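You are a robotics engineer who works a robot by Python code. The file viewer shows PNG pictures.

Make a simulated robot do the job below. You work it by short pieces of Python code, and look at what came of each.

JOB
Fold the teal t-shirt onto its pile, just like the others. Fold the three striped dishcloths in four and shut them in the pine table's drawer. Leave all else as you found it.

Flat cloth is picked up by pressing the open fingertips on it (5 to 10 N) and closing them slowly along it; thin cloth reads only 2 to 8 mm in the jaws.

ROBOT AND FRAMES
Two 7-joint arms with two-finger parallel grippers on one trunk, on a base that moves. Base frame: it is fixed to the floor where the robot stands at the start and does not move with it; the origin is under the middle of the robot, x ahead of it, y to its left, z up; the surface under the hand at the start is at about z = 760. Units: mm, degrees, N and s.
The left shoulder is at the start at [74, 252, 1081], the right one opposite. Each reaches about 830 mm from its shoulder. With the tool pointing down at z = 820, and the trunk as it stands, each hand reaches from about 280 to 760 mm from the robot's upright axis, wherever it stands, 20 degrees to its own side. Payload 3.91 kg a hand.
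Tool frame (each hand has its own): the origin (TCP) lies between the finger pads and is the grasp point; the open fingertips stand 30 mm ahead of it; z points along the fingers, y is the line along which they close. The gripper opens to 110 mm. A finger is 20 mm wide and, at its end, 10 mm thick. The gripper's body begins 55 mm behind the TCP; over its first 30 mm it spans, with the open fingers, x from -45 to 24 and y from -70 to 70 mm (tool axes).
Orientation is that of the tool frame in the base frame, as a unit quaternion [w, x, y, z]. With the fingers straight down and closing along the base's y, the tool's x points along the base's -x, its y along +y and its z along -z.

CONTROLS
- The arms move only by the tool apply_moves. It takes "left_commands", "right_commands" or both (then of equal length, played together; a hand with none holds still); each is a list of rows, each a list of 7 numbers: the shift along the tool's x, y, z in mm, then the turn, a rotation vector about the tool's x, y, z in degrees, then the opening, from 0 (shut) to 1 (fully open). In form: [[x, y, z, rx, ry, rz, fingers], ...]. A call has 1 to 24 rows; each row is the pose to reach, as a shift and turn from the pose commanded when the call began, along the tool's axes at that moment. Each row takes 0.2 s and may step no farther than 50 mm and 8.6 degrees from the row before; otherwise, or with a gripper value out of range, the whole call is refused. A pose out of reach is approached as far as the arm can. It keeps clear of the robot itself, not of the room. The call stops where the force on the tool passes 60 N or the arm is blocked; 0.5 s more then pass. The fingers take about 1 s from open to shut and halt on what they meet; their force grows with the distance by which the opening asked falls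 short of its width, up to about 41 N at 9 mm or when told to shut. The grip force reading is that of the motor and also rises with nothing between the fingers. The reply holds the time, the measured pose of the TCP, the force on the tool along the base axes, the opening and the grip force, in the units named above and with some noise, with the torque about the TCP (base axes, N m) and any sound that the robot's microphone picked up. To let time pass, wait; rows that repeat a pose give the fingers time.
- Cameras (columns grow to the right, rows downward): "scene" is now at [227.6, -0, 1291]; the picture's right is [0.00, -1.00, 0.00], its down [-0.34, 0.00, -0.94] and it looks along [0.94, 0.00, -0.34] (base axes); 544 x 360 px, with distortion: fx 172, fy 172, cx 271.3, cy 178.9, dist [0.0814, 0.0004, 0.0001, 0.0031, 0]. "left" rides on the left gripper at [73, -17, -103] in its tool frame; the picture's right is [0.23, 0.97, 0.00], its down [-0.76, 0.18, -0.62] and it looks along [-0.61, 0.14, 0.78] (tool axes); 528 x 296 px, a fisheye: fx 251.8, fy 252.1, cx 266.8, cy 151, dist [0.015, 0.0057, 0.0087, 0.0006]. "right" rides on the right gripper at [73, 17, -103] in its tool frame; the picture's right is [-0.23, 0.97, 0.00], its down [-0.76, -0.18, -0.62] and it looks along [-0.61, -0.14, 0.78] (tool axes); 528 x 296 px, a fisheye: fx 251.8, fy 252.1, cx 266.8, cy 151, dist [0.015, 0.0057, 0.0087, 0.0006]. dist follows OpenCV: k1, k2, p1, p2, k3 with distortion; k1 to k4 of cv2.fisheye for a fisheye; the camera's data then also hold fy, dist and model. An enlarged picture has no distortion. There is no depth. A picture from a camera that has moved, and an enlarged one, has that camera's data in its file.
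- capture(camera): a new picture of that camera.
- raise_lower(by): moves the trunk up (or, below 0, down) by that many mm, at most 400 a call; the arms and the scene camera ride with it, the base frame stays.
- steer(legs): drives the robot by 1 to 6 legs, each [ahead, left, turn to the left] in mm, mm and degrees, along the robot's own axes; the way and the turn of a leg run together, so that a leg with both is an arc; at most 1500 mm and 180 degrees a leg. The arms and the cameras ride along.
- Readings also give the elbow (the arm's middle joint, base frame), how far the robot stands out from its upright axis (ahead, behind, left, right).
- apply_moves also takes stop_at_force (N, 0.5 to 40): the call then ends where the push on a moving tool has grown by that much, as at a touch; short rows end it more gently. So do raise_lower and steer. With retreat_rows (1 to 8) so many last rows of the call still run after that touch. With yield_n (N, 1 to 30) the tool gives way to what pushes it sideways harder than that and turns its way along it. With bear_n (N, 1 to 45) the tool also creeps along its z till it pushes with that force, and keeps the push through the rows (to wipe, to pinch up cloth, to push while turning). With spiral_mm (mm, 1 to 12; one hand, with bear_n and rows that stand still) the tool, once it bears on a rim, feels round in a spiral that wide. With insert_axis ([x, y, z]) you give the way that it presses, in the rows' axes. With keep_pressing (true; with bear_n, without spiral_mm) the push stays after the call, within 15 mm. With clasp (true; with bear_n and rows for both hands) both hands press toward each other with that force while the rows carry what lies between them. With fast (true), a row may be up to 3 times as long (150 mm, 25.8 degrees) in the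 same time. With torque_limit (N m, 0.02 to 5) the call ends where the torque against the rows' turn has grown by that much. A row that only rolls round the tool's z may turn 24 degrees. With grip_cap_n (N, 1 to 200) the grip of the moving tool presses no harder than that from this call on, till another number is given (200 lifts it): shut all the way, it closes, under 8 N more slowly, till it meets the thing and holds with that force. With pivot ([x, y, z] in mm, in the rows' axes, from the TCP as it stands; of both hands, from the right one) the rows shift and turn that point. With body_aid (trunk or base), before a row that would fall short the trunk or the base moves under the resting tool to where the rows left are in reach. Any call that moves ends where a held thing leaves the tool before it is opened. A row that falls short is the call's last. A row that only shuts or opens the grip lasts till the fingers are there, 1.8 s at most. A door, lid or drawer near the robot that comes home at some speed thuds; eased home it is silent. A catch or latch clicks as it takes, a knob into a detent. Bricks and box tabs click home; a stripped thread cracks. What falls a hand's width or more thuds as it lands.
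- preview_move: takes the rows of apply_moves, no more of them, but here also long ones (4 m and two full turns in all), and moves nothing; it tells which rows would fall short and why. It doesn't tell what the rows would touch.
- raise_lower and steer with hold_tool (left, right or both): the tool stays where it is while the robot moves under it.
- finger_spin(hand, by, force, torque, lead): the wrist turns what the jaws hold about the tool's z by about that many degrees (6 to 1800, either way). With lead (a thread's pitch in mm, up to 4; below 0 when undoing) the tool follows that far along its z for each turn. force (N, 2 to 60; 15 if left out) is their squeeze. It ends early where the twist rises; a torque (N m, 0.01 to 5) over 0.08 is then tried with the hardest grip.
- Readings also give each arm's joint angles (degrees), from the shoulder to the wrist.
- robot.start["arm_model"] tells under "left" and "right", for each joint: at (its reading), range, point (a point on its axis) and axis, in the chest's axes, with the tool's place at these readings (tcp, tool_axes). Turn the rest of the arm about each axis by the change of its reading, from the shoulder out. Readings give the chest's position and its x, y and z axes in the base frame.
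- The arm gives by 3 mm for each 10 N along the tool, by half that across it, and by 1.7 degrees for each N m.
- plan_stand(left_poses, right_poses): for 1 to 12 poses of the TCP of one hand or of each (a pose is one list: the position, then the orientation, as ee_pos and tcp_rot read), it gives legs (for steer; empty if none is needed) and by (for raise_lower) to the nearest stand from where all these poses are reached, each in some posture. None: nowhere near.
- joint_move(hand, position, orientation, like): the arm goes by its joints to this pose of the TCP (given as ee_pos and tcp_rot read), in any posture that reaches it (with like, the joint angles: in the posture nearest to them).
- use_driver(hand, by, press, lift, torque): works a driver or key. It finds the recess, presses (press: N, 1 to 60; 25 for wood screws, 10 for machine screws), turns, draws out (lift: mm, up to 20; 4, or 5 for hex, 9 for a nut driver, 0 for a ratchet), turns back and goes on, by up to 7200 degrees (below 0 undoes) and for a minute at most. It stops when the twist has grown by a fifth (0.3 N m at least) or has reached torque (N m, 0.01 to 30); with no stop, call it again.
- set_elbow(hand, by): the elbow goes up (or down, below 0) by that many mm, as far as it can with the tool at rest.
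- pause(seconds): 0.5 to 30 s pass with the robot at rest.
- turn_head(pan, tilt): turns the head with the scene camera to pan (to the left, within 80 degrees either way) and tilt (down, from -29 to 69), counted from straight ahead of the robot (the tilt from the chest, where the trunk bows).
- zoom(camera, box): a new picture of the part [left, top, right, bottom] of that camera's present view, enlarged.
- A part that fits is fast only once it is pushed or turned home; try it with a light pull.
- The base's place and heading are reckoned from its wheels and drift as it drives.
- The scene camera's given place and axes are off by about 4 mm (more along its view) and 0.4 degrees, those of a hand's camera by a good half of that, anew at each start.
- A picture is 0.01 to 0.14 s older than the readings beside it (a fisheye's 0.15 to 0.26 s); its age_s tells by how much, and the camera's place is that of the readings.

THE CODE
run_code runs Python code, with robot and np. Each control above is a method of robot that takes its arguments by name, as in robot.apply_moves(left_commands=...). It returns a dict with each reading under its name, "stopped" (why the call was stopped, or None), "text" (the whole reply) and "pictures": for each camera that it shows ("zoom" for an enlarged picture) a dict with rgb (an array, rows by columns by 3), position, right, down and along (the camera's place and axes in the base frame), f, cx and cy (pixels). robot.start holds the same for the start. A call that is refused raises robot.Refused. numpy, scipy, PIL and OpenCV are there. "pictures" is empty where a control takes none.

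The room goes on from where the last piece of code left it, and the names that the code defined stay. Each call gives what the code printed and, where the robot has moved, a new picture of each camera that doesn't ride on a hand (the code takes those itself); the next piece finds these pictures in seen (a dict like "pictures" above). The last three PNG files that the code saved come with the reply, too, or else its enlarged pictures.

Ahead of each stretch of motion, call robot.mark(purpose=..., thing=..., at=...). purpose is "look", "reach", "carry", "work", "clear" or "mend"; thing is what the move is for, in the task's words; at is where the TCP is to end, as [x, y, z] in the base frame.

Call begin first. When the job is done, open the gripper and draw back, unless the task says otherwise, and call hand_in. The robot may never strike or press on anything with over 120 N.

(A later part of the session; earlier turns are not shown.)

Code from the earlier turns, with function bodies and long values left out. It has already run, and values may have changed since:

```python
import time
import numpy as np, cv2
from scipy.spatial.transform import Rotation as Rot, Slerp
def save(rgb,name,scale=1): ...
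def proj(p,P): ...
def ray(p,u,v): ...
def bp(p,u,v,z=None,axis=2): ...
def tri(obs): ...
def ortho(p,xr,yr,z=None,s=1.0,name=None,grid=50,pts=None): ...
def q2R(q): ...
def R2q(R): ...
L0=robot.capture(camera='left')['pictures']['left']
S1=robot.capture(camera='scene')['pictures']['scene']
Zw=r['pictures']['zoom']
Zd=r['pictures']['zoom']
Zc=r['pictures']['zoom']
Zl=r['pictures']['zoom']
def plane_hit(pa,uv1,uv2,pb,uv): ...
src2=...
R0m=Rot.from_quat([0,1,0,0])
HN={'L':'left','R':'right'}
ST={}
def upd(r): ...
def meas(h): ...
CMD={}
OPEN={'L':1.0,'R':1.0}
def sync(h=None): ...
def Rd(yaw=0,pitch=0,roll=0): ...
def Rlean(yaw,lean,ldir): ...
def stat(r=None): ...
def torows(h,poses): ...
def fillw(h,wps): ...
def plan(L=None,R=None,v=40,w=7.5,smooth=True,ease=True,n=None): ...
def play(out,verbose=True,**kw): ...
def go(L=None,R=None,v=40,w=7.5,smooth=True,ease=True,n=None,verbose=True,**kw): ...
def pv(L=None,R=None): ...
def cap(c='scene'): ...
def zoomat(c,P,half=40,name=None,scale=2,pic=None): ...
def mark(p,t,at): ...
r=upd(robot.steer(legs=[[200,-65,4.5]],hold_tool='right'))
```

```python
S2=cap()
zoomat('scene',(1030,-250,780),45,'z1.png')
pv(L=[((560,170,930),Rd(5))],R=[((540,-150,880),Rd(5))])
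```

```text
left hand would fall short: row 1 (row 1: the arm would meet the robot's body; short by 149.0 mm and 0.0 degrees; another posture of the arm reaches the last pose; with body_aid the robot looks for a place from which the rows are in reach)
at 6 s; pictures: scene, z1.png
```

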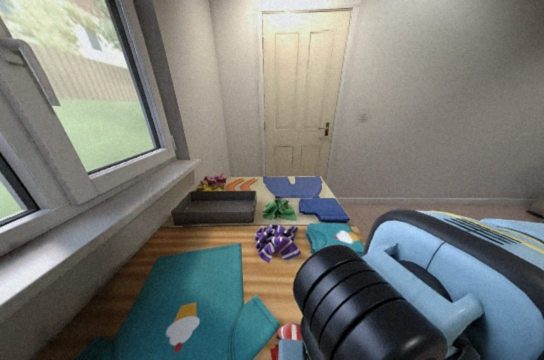

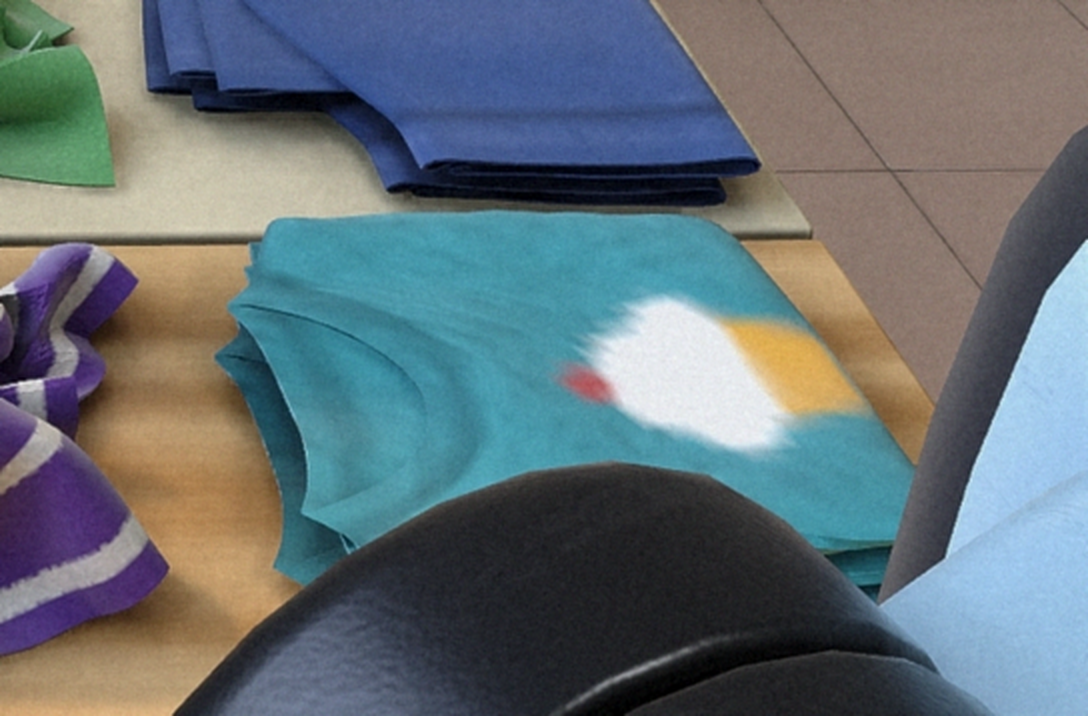

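```python
src3=r'''
from scipy.optimize import least_squares
AM=robot.start['arm_model']
def chest(s=None):
    s=s or ST
    return np.array(s['chest position'],float),np.array(s['chest axes'],float).T
def fk(h,q,ch=None):
    m=AM[HN[h]];R=np.eye(3);t=np.zeros(3);pts=[]
    for i in range(7):
        a=np.array(m['axis'][i]);a=a/np.linalg.norm(a);p=np.array(m['point'][i]);pts.append(R@p+t)
        Ri=Rot.from_rotvec(a*np.radians(q[i]-m['at'][i])).as_matrix()
        t=R@(p-Ri@p)+t;R=R@Ri
    c,C=ch or chest()
    return C@(R@np.array(m['tcp'])+t)+c,Rot.from_matrix(C@R@np.array(m['tool_axes']).T),[C@p+c for p in pts]
def ik(h,p,R,q0=None,ch=None,elb=None):
    m=AM[HN[h]];lo,hi=np.array(m['range']).T;q0=np.clip(np.array(ST[HN[h]+'_joint angles'] if q0 is None else q0,float),lo+1e-3,hi-1e-3)
    def f(q):
        a,b,pts=fk(h,q,ch);e=[a-p,np.degrees((b*R.inv()).as_rotvec())*5,(q-q0)*0.01]
        if elb is not None: e.append((pts[3]-elb)*0.02)
        return np.concatenate(e)
    s=least_squares(f,q0,bounds=(lo,hi));a,b,pts=fk(h,s.x,ch)
    return s.x,np.linalg.norm(a-p),np.degrees((b*R.inv()).magnitude()),pts[3]
'''
open('h3.py','w').write(src3); exec(src3)
for h in 'LR':
    a,b,pts=fk(h,ST[HN[h]+'_joint angles']);print(a.round(),meas(h)[0],[p.round().tolist() for p in pts])
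for q0 in (None,[123,25,-83,97,-87,97,-108],[123,25,-83,97,93,-97,72]):
    q,e,ea,el=ik('L',np.array([580,150,930]),Rd(5),q0);print(q.round(),round(e,1),round(ea,1),el.round())
pv(L=[((560,150,1100),Rd(5)),((600,150,930),Rd(5))])
pv(L=[((620,150,950),Rd(5))])
```

```text
[ 416.  154. 1152.] [ 415.6  153.4 1151.9] [[261.0, 131.0, 1083.0], [256.0, 200.0, 1083.0], [322.0, 270.0, 1109.0], [483.0, 418.0, 1196.0], [474.0, 336.0, 1258.0], [415.0, 154.0, 1342.0], [415.0, 154.0, 1287.0]]
[512. -89. 950.] [511.5 -88.6 950. ] [[290.0, -232.0, 1083.0], [296.0, -302.0, 1083.0], [391.0, -333.0, 1088.0], [621.0, -376.0, 1104.0], [604.0, -276.0, 1119.0], [511.0, -90.0, 1140.0], [511.0, -89.0, 1085.0]]
[ 114.   46.  -74.  129.   93. -101.   83.] 0.0 0.0 [ 489.  438. 1059.]
[121.  47. -83. 129. -85.  96. -97.] 0.0 0.0 [ 486.  442. 1086.]
[121.  47. -83. 129.  95. -96.  83.] 0.0 0.0 [ 486.  442. 1086.]
every row is in reach
every row is in reach
at 6 s; pictures: scene
```

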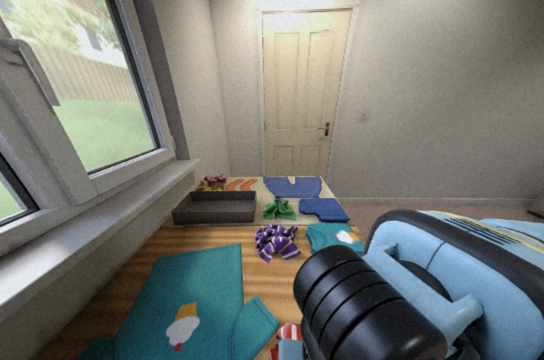

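```python
mark('reach','teal t-shirt',[700,230,960])
r=go(L=[((540,170,1120),Rd(8),0.8),((700,230,960),Rd(15,15),0.4)],R=[((525,-70,915),Rd(5),0.8),((550,-40,880),Rd(12),0.4)])
r=upd(robot.turn_head(pan=0,tilt=52)); stat(r)
S3=cap(); save(S3['rgb'],'s.png',2)
Zp=zoomat('scene',(1020,-250,780),42,'z1.png',pic=S3)
```

```text
L [700.3 230.8 959.5] z [ 0.25  0.07 -0.97] y [-0.26  0.97  0.  ] F [-0.2, 0.0, 0.3] gap 44.1 0.0 elb [463.0, 459.9, 1117.9] J [129, 51, -90, 113, 83, -89, 71]
R [550.6 -40.2 880.1] z [-0. -0. -1.] y [-0.2   0.98 -0.  ] F [0.0, -0.2, 0.0] gap 44.1 0.1 elb [627.1, -339.2, 1061.0] J [117, 15, -88, 121, -93, 92, -81]
t 8.7 base [204.7, -59.6, 4.6] out [550.0, 310.0, 560.0, 380.0] trunk [-347.0, 168.0] chest [258.8, -52.4, 1093.2] head [0.0, 23.2]
L [699.9 230.3 959.6] z [ 0.25  0.07 -0.97] y [-0.26  0.97  0.  ] F [-0.3, 0.0, 0.4] gap 44.1 0.1 elb [463.0, 459.9, 1117.9] J [129, 51, -90, 113, 83, -89, 72]
R [550.6 -40.3 880.1] z [-0. -0. -1.] y [-0.2   0.98 -0.  ] F [0.0, -0.3, 0.0] gap 44.1 0.1 elb [628.0, -339.3, 1061.1] J [117, 15, -88, 121, -93, 92, -81]
t 10.0 base [204.7, -59.6, 4.6] out [550.0, 310.0, 560.0, 380.0] trunk [-347.0, 168.0] chest [258.9, -52.5, 1093.2] head [0.0, 51.9]
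at 10 s; pictures: scene, s.png, z1.png
```

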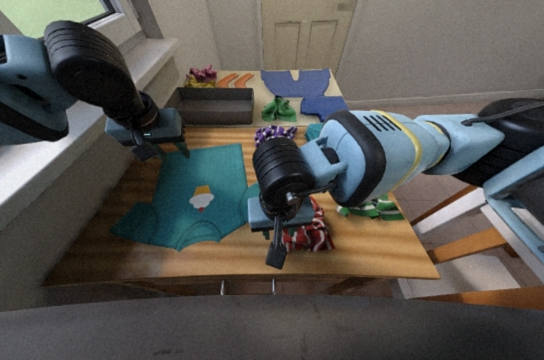

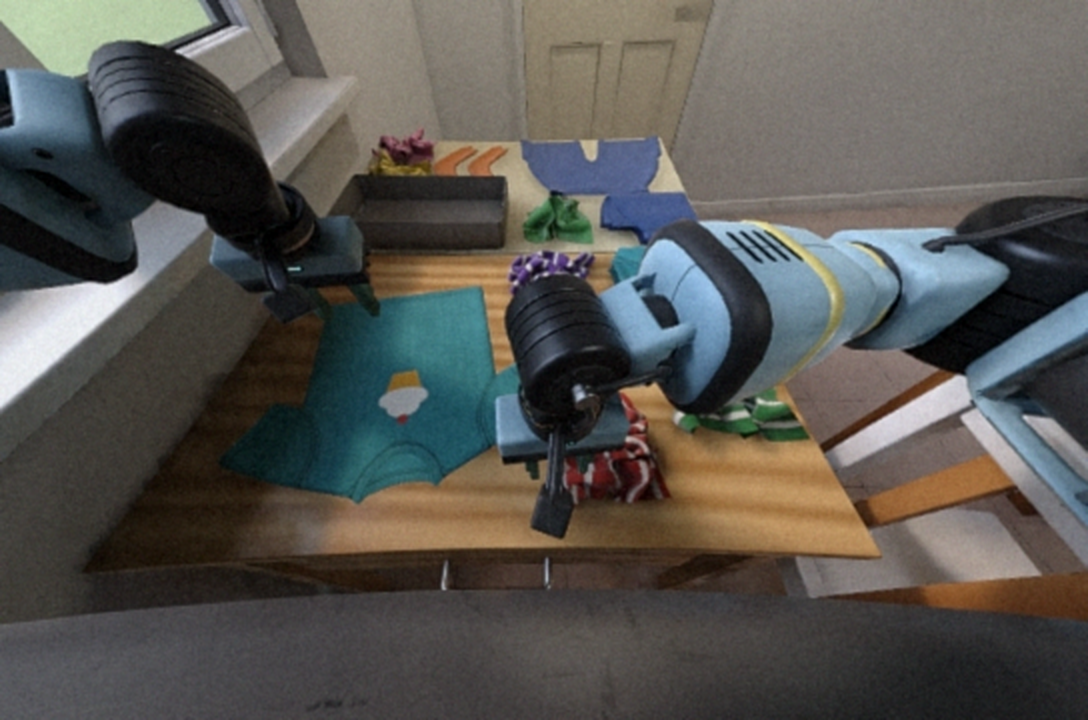

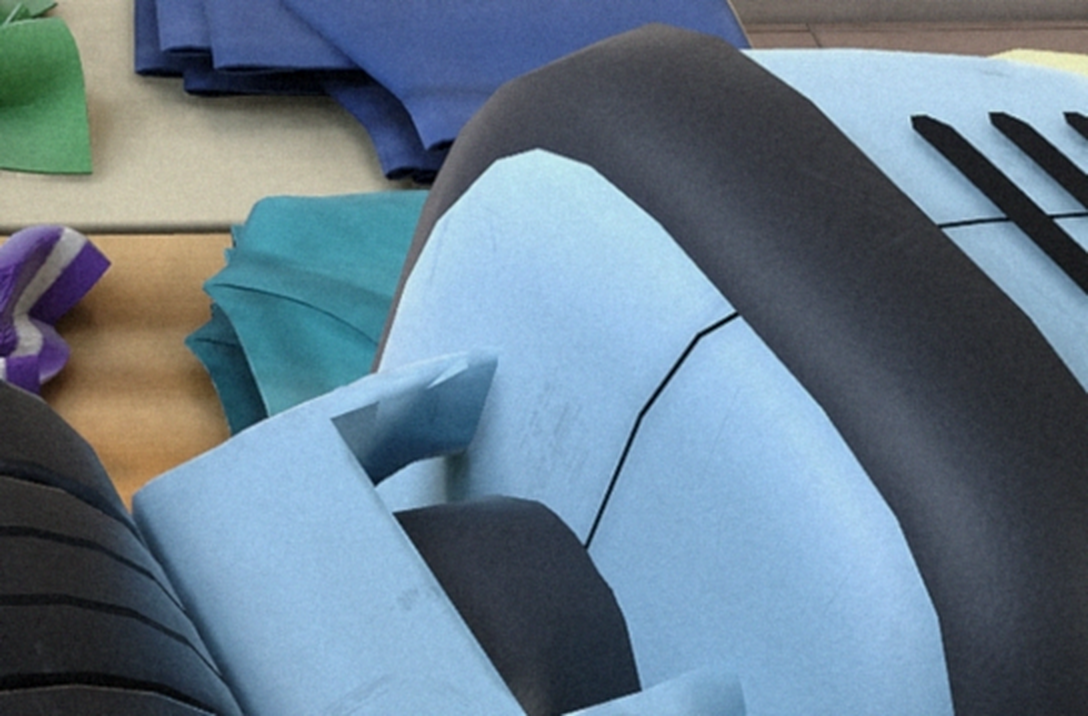

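```python
print(ST['chest axes'],robot.start['chest axes'])
Zs=zoomat('scene',(740,200,760),110,pic=S3)
ortho(Zs,(450,1100),(-100,550),s=1.5,name='o.png')
ortho(S2,(850,1200),(-450,-50),z=780,s=2.5,name='o2.png')
for x in (700,800,900,1000,1100):
    q=R2q(Rd(5)); print(x,robot.plan_stand(left_poses=[[x,200,790]+q],right_poses=[[x,-250,790]+q])['text'])
```

```text
[[0.8549, 0.0681, -0.5143], [-0.0794, 0.9968, 0.0], [0.5126, 0.0409, 0.8576]] [[0.8565, 0.0, -0.5162], [0.0, 1.0, 0.0], [0.5162, 0.0, 0.8565]]
700 legs: []
by: 0.0
800 legs: [[75.0, 0.0, 0.0]]
by: 0.0
900 legs: [[150.0, 0.0, 0.0]]
by: 0.0
1000 legs: [[225.0, 0.0, 0.0]]
by: -100.0
1100 legs: [[225.0, 0.0, 0.0]]
by: -100.0
at 10 s; pictures: scene, o.png, o2.png
```

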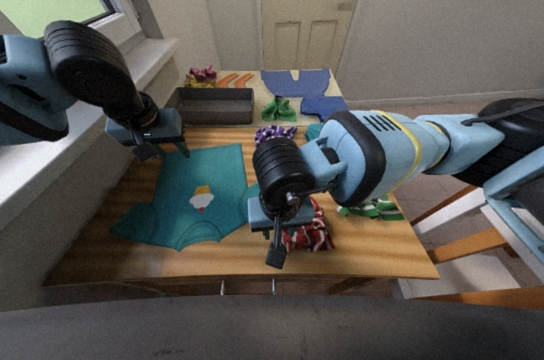

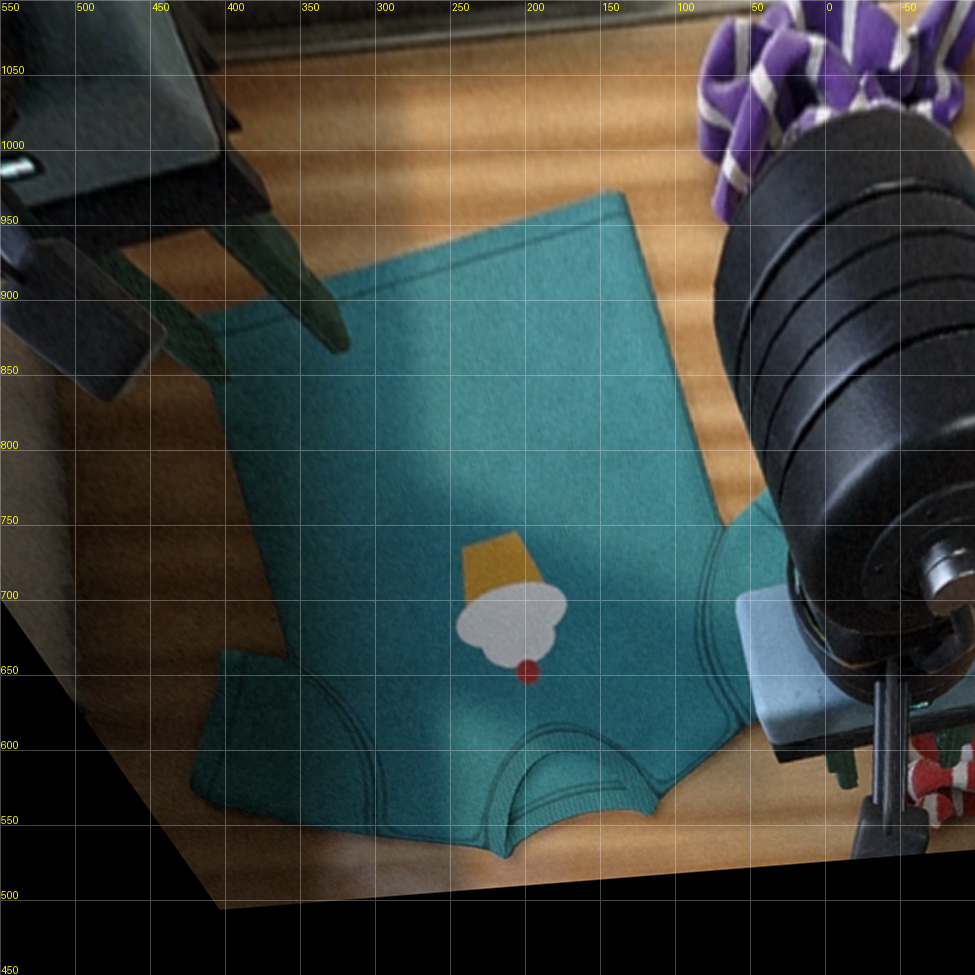

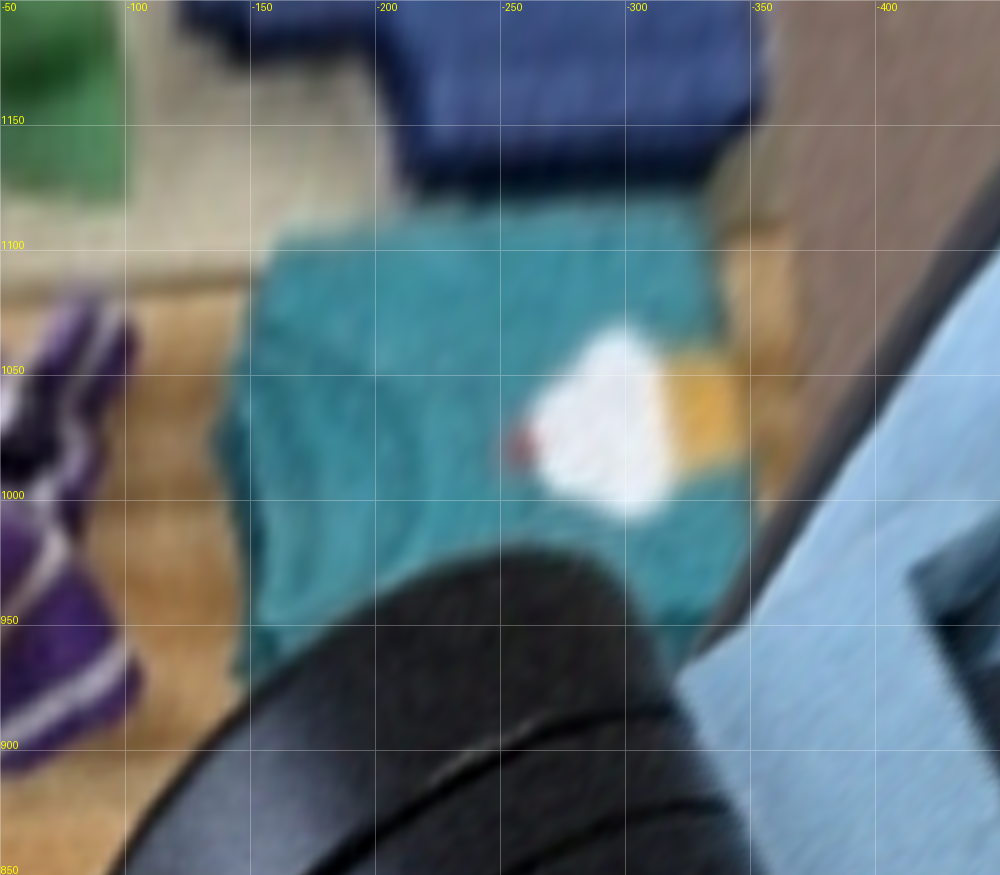

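```python
a=np.array([np.cos(np.radians(16.7)),np.sin(np.radians(16.7)),0]);n=np.array([-a[1],a[0],0]);Z=np.array([0,0,1.])
PR=np.array([595,95,790.]);PL=np.array([940,198,790.])
d=np.array([46,-16,0.])
RL=Rd(16.7,18);RR=Rd(16.7,0)
def sh(w): return [(p-d,R) for p,R in w]
Lw=[(PL+40*Z,RL),(PL,RL),(PL+100*n+175*Z,RL),(PL-60*n+5*Z,Rd(16.7,18,25)),(PL-60*n+60*Z,RL),(PL+102*n,RL),(PL-58*n+165*Z,RL),(PL+102*n,Rd(16.7,18,-20))]
Rw=[(PR+40*Z,RR),(PR,RR),(PR+100*n+175*Z,RR),(PR-60*n+5*Z,Rd(16.7,0,25)),(PR-60*n+60*Z,RR),(PR+102*n,RR),(PR-58*n+165*Z,RR),(PR+102*n,Rd(16.7,0,-20))]
pv(L=sh(Lw),R=sh(Rw))
r=robot.zoom(camera='right',box=[150,0,380,100]); Zb=r['pictures']['zoom']; save(Zb['rgb'],'z1.png',2)
r=robot.zoom(camera='right',box=[0,0,264,280]); Zb2=r['pictures']['zoom']; save(Zb2['rgb'],'z2.png',2)
r=robot.zoom(camera='left',box=[0,0,528,296]); Zb3=r['pictures']['zoom']; save(Zb3['rgb'],'z3.png',2)
```

```text
left hand would fall short: row 4 (row 4: the arm is stretched; short by 16.0 mm and 2.0 degrees; another posture of the arm reaches the last pose; with body_aid the robot looks for a place from which the rows are in reach)
right hand would fall short: row 3, 4, 6, 7, 8 (row 3: the arm would meet the robot's body; short by 121.0 mm and 0.0 degrees; no clear posture reaches the last pose from here; it does with the base 0.0 mm ahead and 200.0 to the left; with body_aid the robot looks for a place from which the rows are in reach)
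at 10 s; pictures: scene, z1.png, z2.png, z3.png
```

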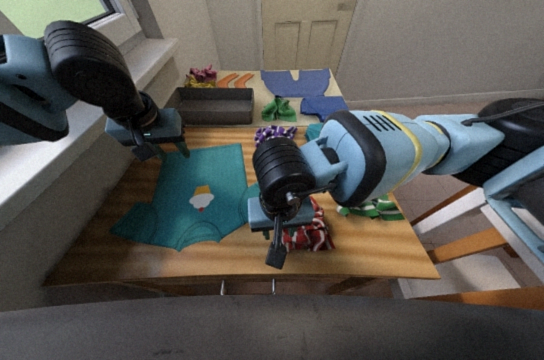

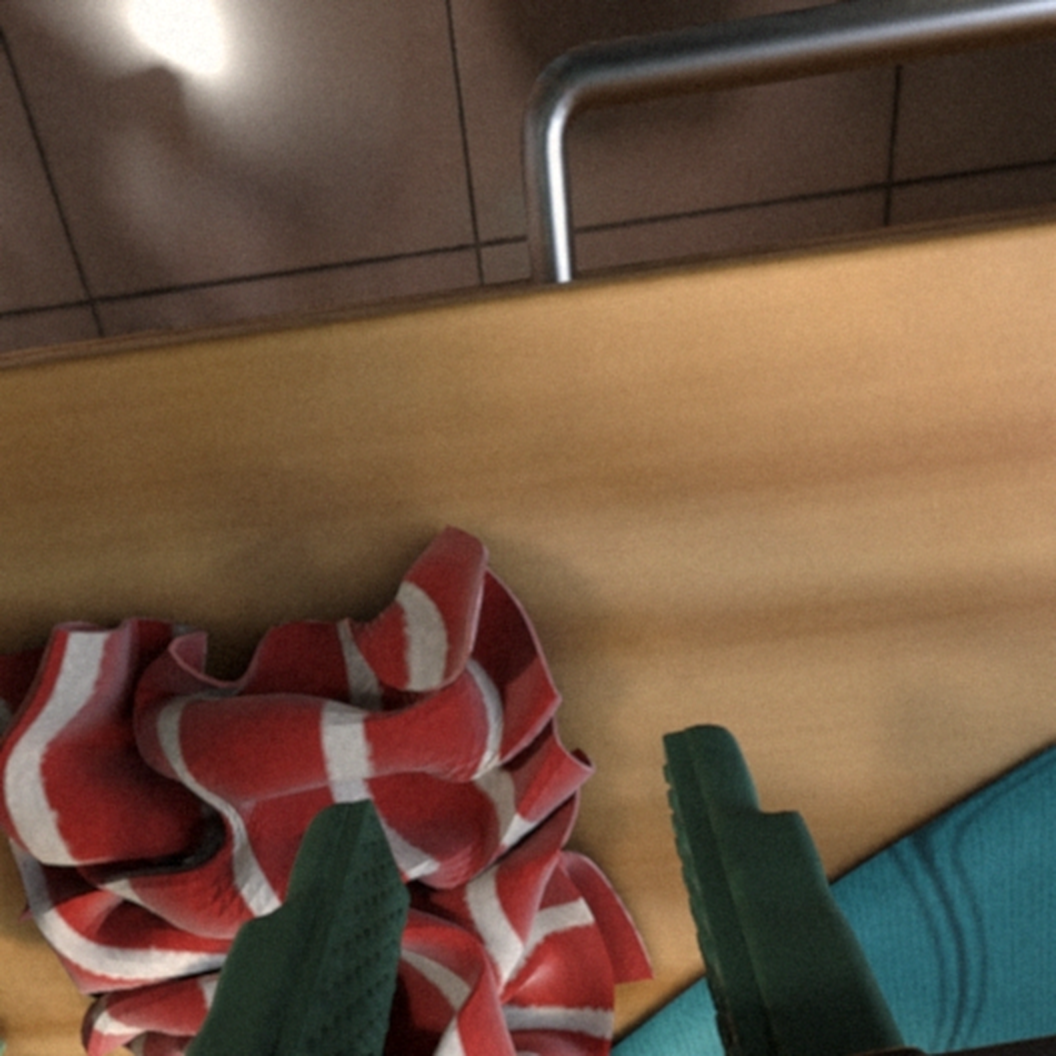

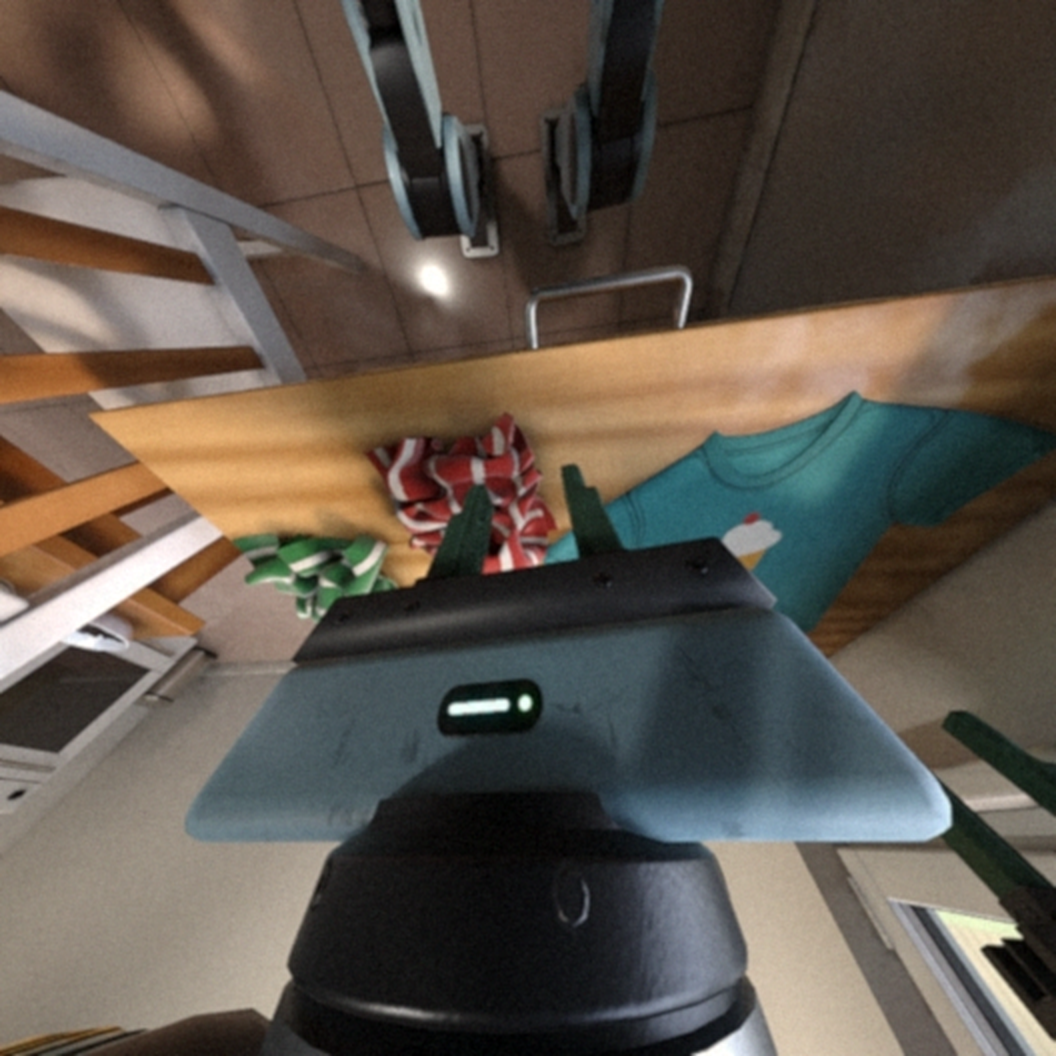

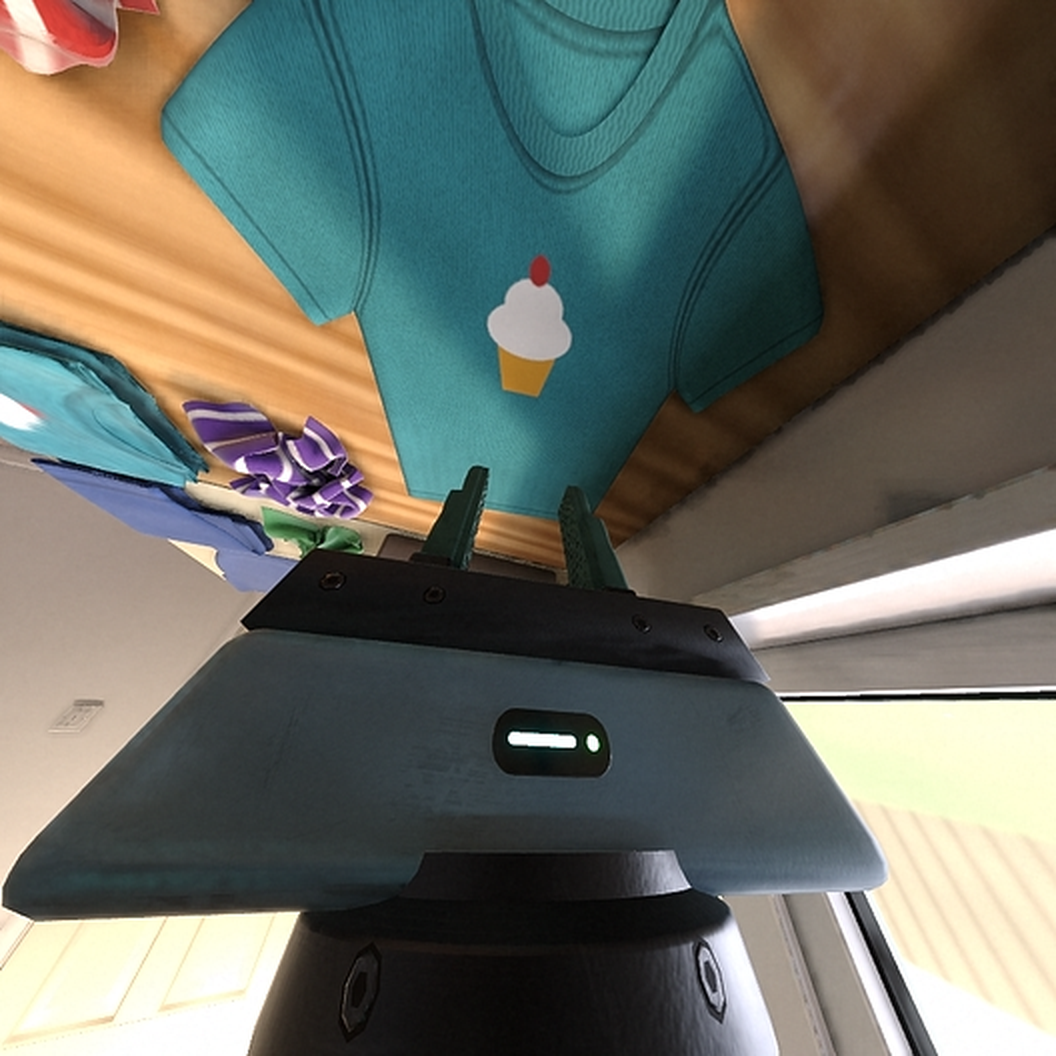

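```python
import re
def base(): 
    b=ST['robot x, y, heading'];return np.array([b[0],b[1],0.]),b[2]
def rel(p,R,B=None):
    """map a pose wanted with the base at B=(x,y,h) to the same relative pose at the present stand"""
    b,hd=base()
    if B is None: B=(0,0,0)
    T=Rot.from_euler('z',hd-B[2],degrees=True)
    return b+T.apply(np.asarray(p,float)-[B[0],B[1],0]),T*R
def pvt(L=None,R=None):
    W={h:fillw(h,x)[1:] for h,x in (('L',L),('R',R)) if x}
    if len(W)==2:
        m=max(len(x) for x in W.values())
        for h in W: W[h]+= [W[h][-1]]*(m-len(W[h]))
    t=robot.preview_move(**{HN[h]+'_commands':torows(h,W[h]) for h in W})['text']
    return ' | '.join(re.sub(r'; (no clear|another|with body|the last).*','',l).replace(' hand would fall short','') for l in t.split('\n'))
t0=time.time()
for z in (790,960):
  for ah in (330,400,470):
    for lean in (0,25):
        R=Rlean(12,lean,90)
        t=pvt(R=[rel((ah+20,-50,z),R),rel((ah,-50,z),R),rel((ah,450,z),R)])
        m=re.search(r'short by ([\d.]+)',t)
        print(z,ah,lean,'max left',450-float(m.group(1)) if m else 'ok',t[:90])
print(time.time()-t0)
```

```text
790 330 0 max left 186.0 right: row 3 (row 3: the arm would meet the robot's body; short by 264.0 mm and 0.0 degree
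790 330 25 max left 272.0 right: row 3 (row 3: the arm would meet the robot's body; short by 178.0 mm and 0.0 degree
790 400 0 max left 184.0 right: row 3 (row 3: the arm would meet the robot's body; short by 266.0 mm and 0.0 degree
790 400 25 max left 268.0 right: row 3 (row 3: the arm would meet the robot's body; short by 182.0 mm and 0.0 degree
790 470 0 max left 158.0 right: row 3 (row 3: the arm would meet the other arm; short by 292.0 mm and 0.0 degrees
790 470 25 max left 250.0 right: row 3 (row 3: the arm would meet the robot's body; short by 200.0 mm and 0.0 degree
960 330 0 max left 160.0 right: row 3 (row 3: the arm would meet the robot's body; short by 290.0 mm and 0.0 degree
960 330 25 max left 247.0 right: row 3 (row 3: the arm would meet the robot's body; short by 203.0 mm and 0.0 degree
960 400 0 max left 166.0 right: row 3 (row 3: the arm would meet the robot's body; short by 284.0 mm and 0.0 degree
960 400 25 max left 251.0 right: row 3 (row 3: the arm would meet the robot's body; short by 199.0 mm and 0.0 degree
960 470 0 max left 153.0 right: row 3 (row 3: the arm would meet the robot's body; short by 297.0 mm and 0.0 degree
960 470 25 max left 206.0 right: row 3 (row 3: the arm would meet the other arm; short by 244.0 mm and 0.0 degrees
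3.0148825645446777
at 10 s; pictures: scene
```

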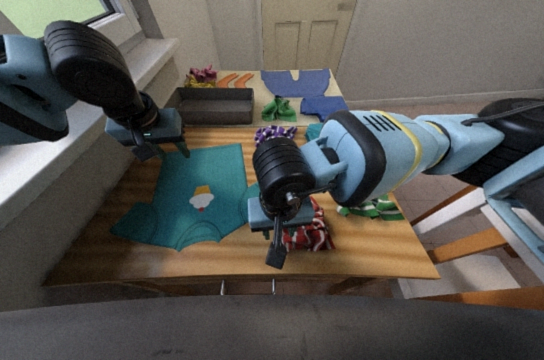

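```python
def chB(B):
    b,hd=base();c,C=chest();T=Rot.from_euler('z',B[2]-hd,degrees=True).as_matrix()
    return T@(c-b)+[B[0],B[1],0],T@C
def elbow_est(h,p,R,B=None):
    c,C=chB(B) if B is not None else chest();sg=1 if h=='L' else -1
    S=c+C@[20,252*sg,0];W=np.asarray(p)-R.apply([0,0,190]);d=np.linalg.norm(W-S);u=(W-S)/d
    l1,l2=334,307;x=(l1*l1-l2*l2+d*d)/(2*d);rr=np.sqrt(max(l1*l1-x*x,0));o=np.cross([0,0,1],u)*sg;o/=np.linalg.norm(o)
    return S+u*x+o*rr,d
def sillgap(e):
    yf=395+(e[0]-211)*0.095+10
    return np.hypot(max(yf-e[1],0),max(e[2]-962,0))
Y=np.array([0,1.,0])
PR=np.array([595,95,790.]);PL=np.array([932,196,790.]);sft=-85*Y
def seq():
    Lw=[(PL+40*Z,Rd(16.7,20)),(PL,Rd(16.7,20)),(PL+162*n+sft+170*Z,Rd(16.7,22,10)),(PL+sft+5*Z,Rd(16.7,25,15)),(PL+sft+80*n+60*Z,Rd(16.7,20)),(PL+sft+162*n,Rd(16.7,15)),(PL+sft+165*Z,Rd(16.7,25)),(PL+sft+162*n,Rd(16.7,15,-15))]
    Rw=[(PR+40*Z,Rd(16.7)),(PR,Rd(16.7)),(PR+162*n+sft+170*Z,Rd(16.7,0,20)),(PR+sft+5*Z,Rd(16.7,0,25)),(PR+sft+80*n+60*Z,Rd(16.7)),(PR+sft+162*n,Rd(16.7,-5)),(PR+sft+165*Z,Rd(16.7)),(PR+sft+162*n,Rd(16.7,-5,-5))]
    return Lw,Rw
Lw,Rw=seq()
for B in ((250,-35,4.6),(265,-20,4.6),(250,0,0),(260,-10,2)):
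    print(B,pvt(L=[rel(p,R,B) for p,R in Lw],R=[rel(p,R,B) for p,R in Rw]))
    print([(round(elbow_est('L',p,R,B)[1]),round(sillgap(elbow_est('L',p,R,B)[0]))) for p,R in Lw])
print(elbow_est('L',*meas('L')),ST['left_elbow'])
ortho(Zb3,(600,1150),(-400,500),s=1.2,name='o.png')
```

```text
(250, -35, 4.6) right: row 8 (row 8: the arm would meet the robot's body; short by 16.0 mm and 0.0 degrees
[(575, 131), (582, 125), (529, 153), (611, 231), (551, 125), (549, 72), (572, 209), (542, 60)]
(265, -20, 4.6) every row is in reach
[(562, 118), (569, 109), (515, 150), (602, 215), (538, 115), (534, 65), (562, 199), (526, 59)]
(250, 0, 0) every row is in reach
[(558, 111), (565, 101), (510, 149), (602, 209), (535, 111), (528, 63), (560, 195), (519, 59)]
(260, -10, 2) every row is in reach
[(556, 112), (563, 103), (508, 149), (599, 208), (532, 111), (527, 64), (557, 195), (519, 59)]
(array([ 464.92874212,  458.4829948 , 1116.31384062]), np.float64(401.8920211219035)) [463.0, 459.9, 1117.9]
at 10 s; pictures: scene, o.png
```

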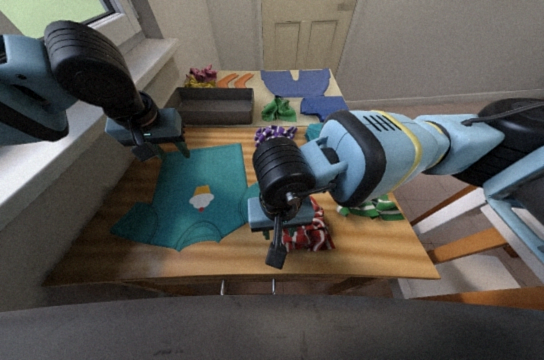

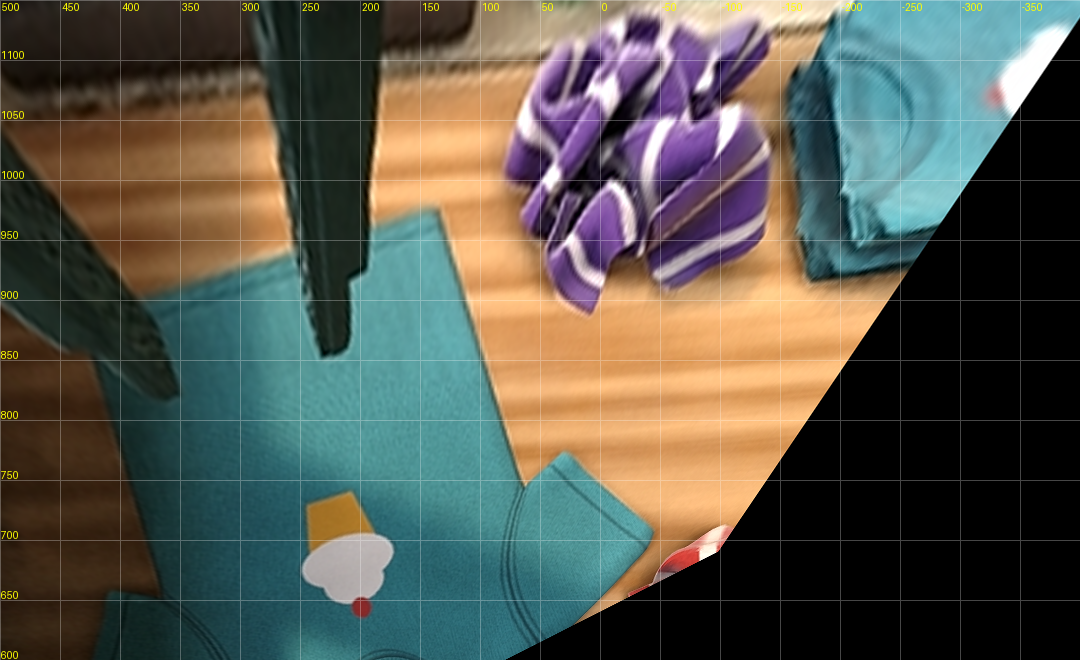

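```python
mark('reach','teal t-shirt',[590,80,835])
r=go(L=[((890,190,850),Rd(16.7,22),0.3)],R=[((578,35,868),Rd(15),0.35),((592,85,835),Rd(16.7),0.3)])
r=upd(robot.steer(legs=[[56,33,-1.0]],hold_tool='both')); sync(); stat(r)
S4=cap()
Zp=zoomat('scene',(1020,-250,780),42,'z1.png',pic=S4)
CL=cap('left');CR=cap('right')
ortho(CL,(750,1050),(50,350),s=2.5,name='o.png',pts=[PL]);ortho(CR,(470,770),(-60,240),s=2.5,name='o2.png',pts=[PR])
```

```text
L [890.6 190.3 849.7] z [ 0.36  0.11 -0.93] y [-0.29  0.96 -0.  ] F [0.3, 0.3, -0.1] gap 34.2 0.0 elb [562.2, 332.1, 1060.0] J [117, 23, -93, 65, 70, -71, 58]
R [592.4  84.9 835.4] z [-0. -0. -1.] y [-0.29  0.96 -0.  ] F [-0.1, -0.1, 0.0] gap 34.2 0.1 elb [616.9, -222.1, 1039.1] J [113, -4, -92, 91, -97, 88, -96]
t 12.0 base [204.7, -59.6, 4.6] out [730.0, 310.0, 430.0, 310.0] trunk [-347.0, 168.0] chest [258.7, -52.5, 1093.7] head [0.0, 51.9]
L [889.1 190.4 849.8] z [ 0.36  0.11 -0.93] y [-0.29  0.96  0.  ] F [-0.2, 0.7, 0.1] gap 34.2 0.1 elb [609.1, 389.9, 1065.0] J [118, 29, -95, 84, 66, -75, 72]
R [592.   84.5 835. ] z [ 0.  0. -1.] y [-0.29  0.96  0.  ] F [0.1, 0.0, 0.1] gap 34.2 0.0 elb [671.1, -214.1, 1035.0] J [112, 0, -93, 106, -98, 88, -86]
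t 14.0 base [254.0, -20.1, 3.5] out [670.0, 310.0, 460.0, 310.0] trunk [-348.0, 167.0] chest [311.7, -16.8, 1094.1] head [0.0, 51.9]
at 14 s; pictures: scene, z1.png, o.png, o2.png
```

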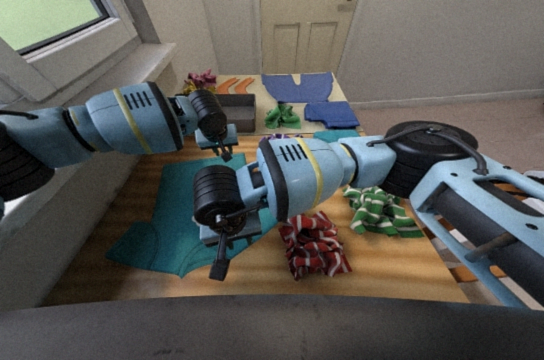

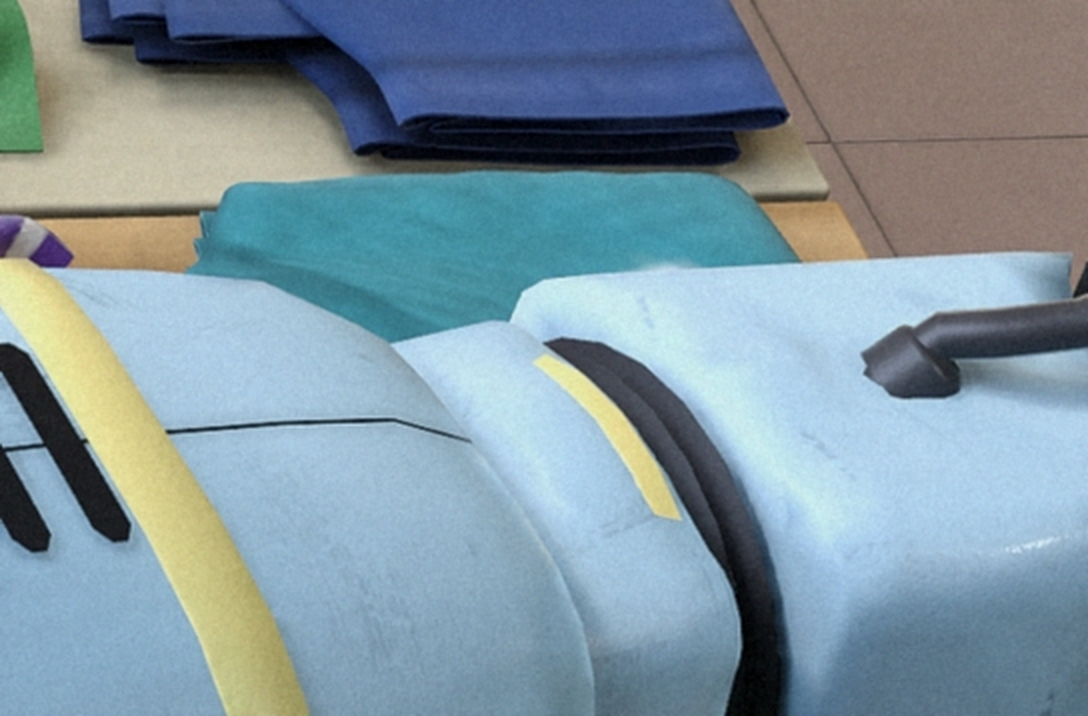

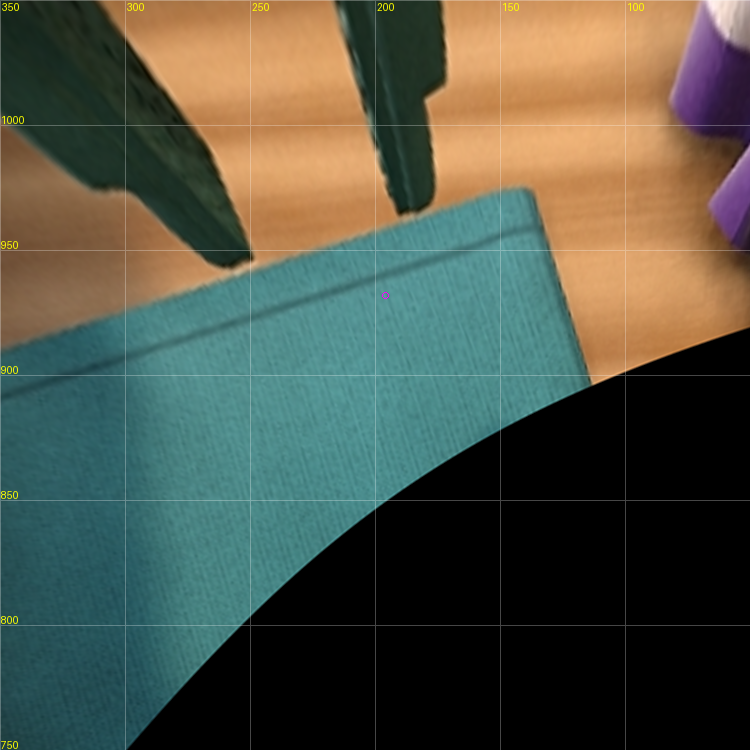

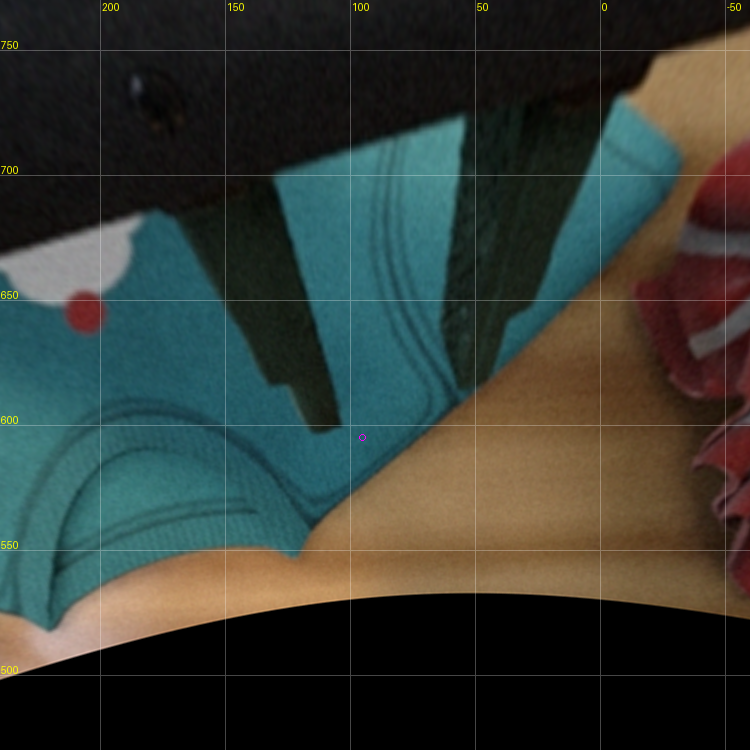

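```python
PR=np.array([588,102.,800.]);PL=np.array([929,196.5,803.])
mark('reach','teal t-shirt',PR-[0,0,8])
r=go(L=[(PL,Rd(16.7,20),0.3)],R=[(PR,Rd(16.7),0.3)],v=25)
def bear(hands,opens,f=7,verbose=True):
    args={HN[h]+'_commands':[[0,0,0,0,0,0,float(o)] for o in (opens[h] if isinstance(opens,dict) else opens)] for h in hands}
    r=upd(robot.apply_moves(**args,bear_n=f))
    for h in hands: sync(h);OPEN[h]=args[HN[h]+'_commands'][-1][-1]
    if verbose: stat(r)
    return r
r=bear('LR',[0.3]*4); print(r['text'])
```

```text
L [929.1 196.5 802.8] z [ 0.33  0.1  -0.94] y [-0.29  0.96  0.  ] F [-0.1, 0.3, 0.2] gap 34.2 0.0 elb [622.1, 357.0, 1037.0] J [113, 22, -95, 67, 67, -70, 63]
R [588.6 101.9 799.8] z [ 0.  0. -1.] y [-0.29  0.96  0.  ] F [0.0, 0.1, -0.1] gap 34.2 0.0 elb [663.9, -196.9, 1016.0] J [109, -3, -96, 101, -102, 86, -87]
t 15.2 base [254.1, -20.1, 3.5] out [710.0, 310.0, 420.0, 310.0] trunk [-348.0, 167.0] chest [312.1, -16.7, 1094.1] head [0.0, 51.9]
L [931.9 196.9 798. ] z [ 0.33  0.1  -0.94] y [-0.29  0.96 -0.  ] F [-1.2, 0.7, 5.6] gap 33.0 0.0 elb [622.2, 353.9, 1034.1] J [112, 22, -94, 66, 67, -69, 62]
R [588.2 101.9 792.6] z [ 0.    0.01 -1.  ] y [-0.29  0.96  0.01] F [0.7, -1.4, 7.3] gap 33.0 0.1 elb [663.0, -197.1, 1012.1] J [109, -3, -97, 101, -103, 85, -87]
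t 16.5 base [254.1, -20.1, 3.5] out [710.0, 310.0, 420.0, 310.0] trunk [-348.0, 167.0] chest [311.5, -17.2, 1094.1] head [0.0, 51.9]
clock: 16.5
left_ee_pos: [931.9, 196.9, 798.0]
left_tcp_rot: [0.174, -0.142, 0.974, 0.025]
left_contact_force: [-1.2, 0.7, 5.6]
left_mean force: [-0.62, 0.45, 3.03]
left_moment: [-0.06, 0.01, -0.01]
left_finger_gap: 33.0
left_gripper_force: 0.0
left_joint angles: [112.3, 22.4, -94.7, 66.3, 67.7, -69.3, 62.7]
left_elbow: [622.2, 353.9, 1034.1]
right_ee_pos: [588.2, 101.9, 792.6]
right_tcp_rot: [0.002, -0.145, 0.989, 0.003]
right_contact_force: [0.7, -1.4, 7.3]
right_mean force: [0.28, -0.32, 2.73]
right_moment: [0.08, 0.0, -0.01]
right_finger_gap: 33.0
right_gripper_force: 0.1
right_joint angles: [109.1, -3.6, -97.6, 101.2, -103.2, 85.4, -87.1]
right_elbow: [663.0, -197.1, 1012.1]
left joints allow a turn about the tool's z of: [230.0, -140.0]
right joints allow a turn about the tool's z of: [270.0, -80.0]
trunk travel left (down, up): [-348.0, 167.0]
robot x, y, heading: [254.1, -20.1, 3.5]
stands out: [710.0, 310.0, 420.0, 310.0]
chest position: [311.5, -17.2, 1094.1]
chest axes: [[0.8569, 0.0529, -0.5128], [-0.0614, 0.9981, 0.0003], [0.5118, 0.0313, 0.8585]]
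head pan, tilt: [0.0, 51.9]
at 17 s; pictures: scene
```

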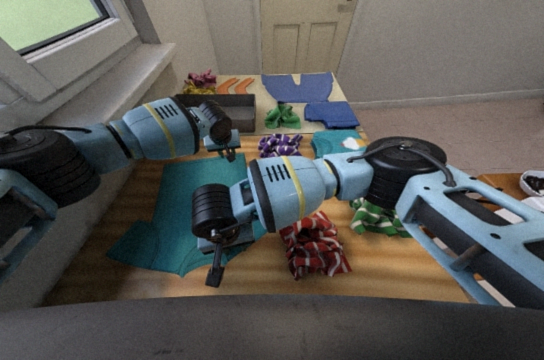

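```python
mark('work','teal t-shirt',meas('R')[0])
r=bear('LR',[0.24,0.18,0.12,0.06,0,0])
def hz(h,name,half=70,scale=1.5,off=(0,0,30)):
    p,R=meas(h);return zoomat(HN[h],p+R.apply(off),half,name,scale)
hz('L','z1.png');hz('R','z2.png')
Zp=zoomat('scene',(1020,-250,780),42,'z3.png')
```

```text
L [932.4 197.  798. ] z [ 0.33  0.09 -0.94] y [-0.29  0.96 -0.  ] F [-0.6, 0.0, 7.0] gap 3.3 41.2 elb [622.1, 353.9, 1032.9] J [112, 22, -94, 66, 67, -69, 62]
R [587.7 102.7 792.7] z [ 0.01  0.   -1.  ] y [-0.29  0.96  0.  ] F [0.5, 1.5, 6.6] gap 3.3 40.8 elb [663.1, -195.2, 1013.0] J [109, -3, -97, 101, -103, 85, -87]
t 19.4 base [254.1, -20.1, 3.5] out [710.0, 310.0, 420.0, 310.0] trunk [-348.0, 167.0] chest [311.5, -17.0, 1094.1] head [0.0, 51.9]
at 19 s; pictures: scene, z1.png, z2.png, z3.png
```

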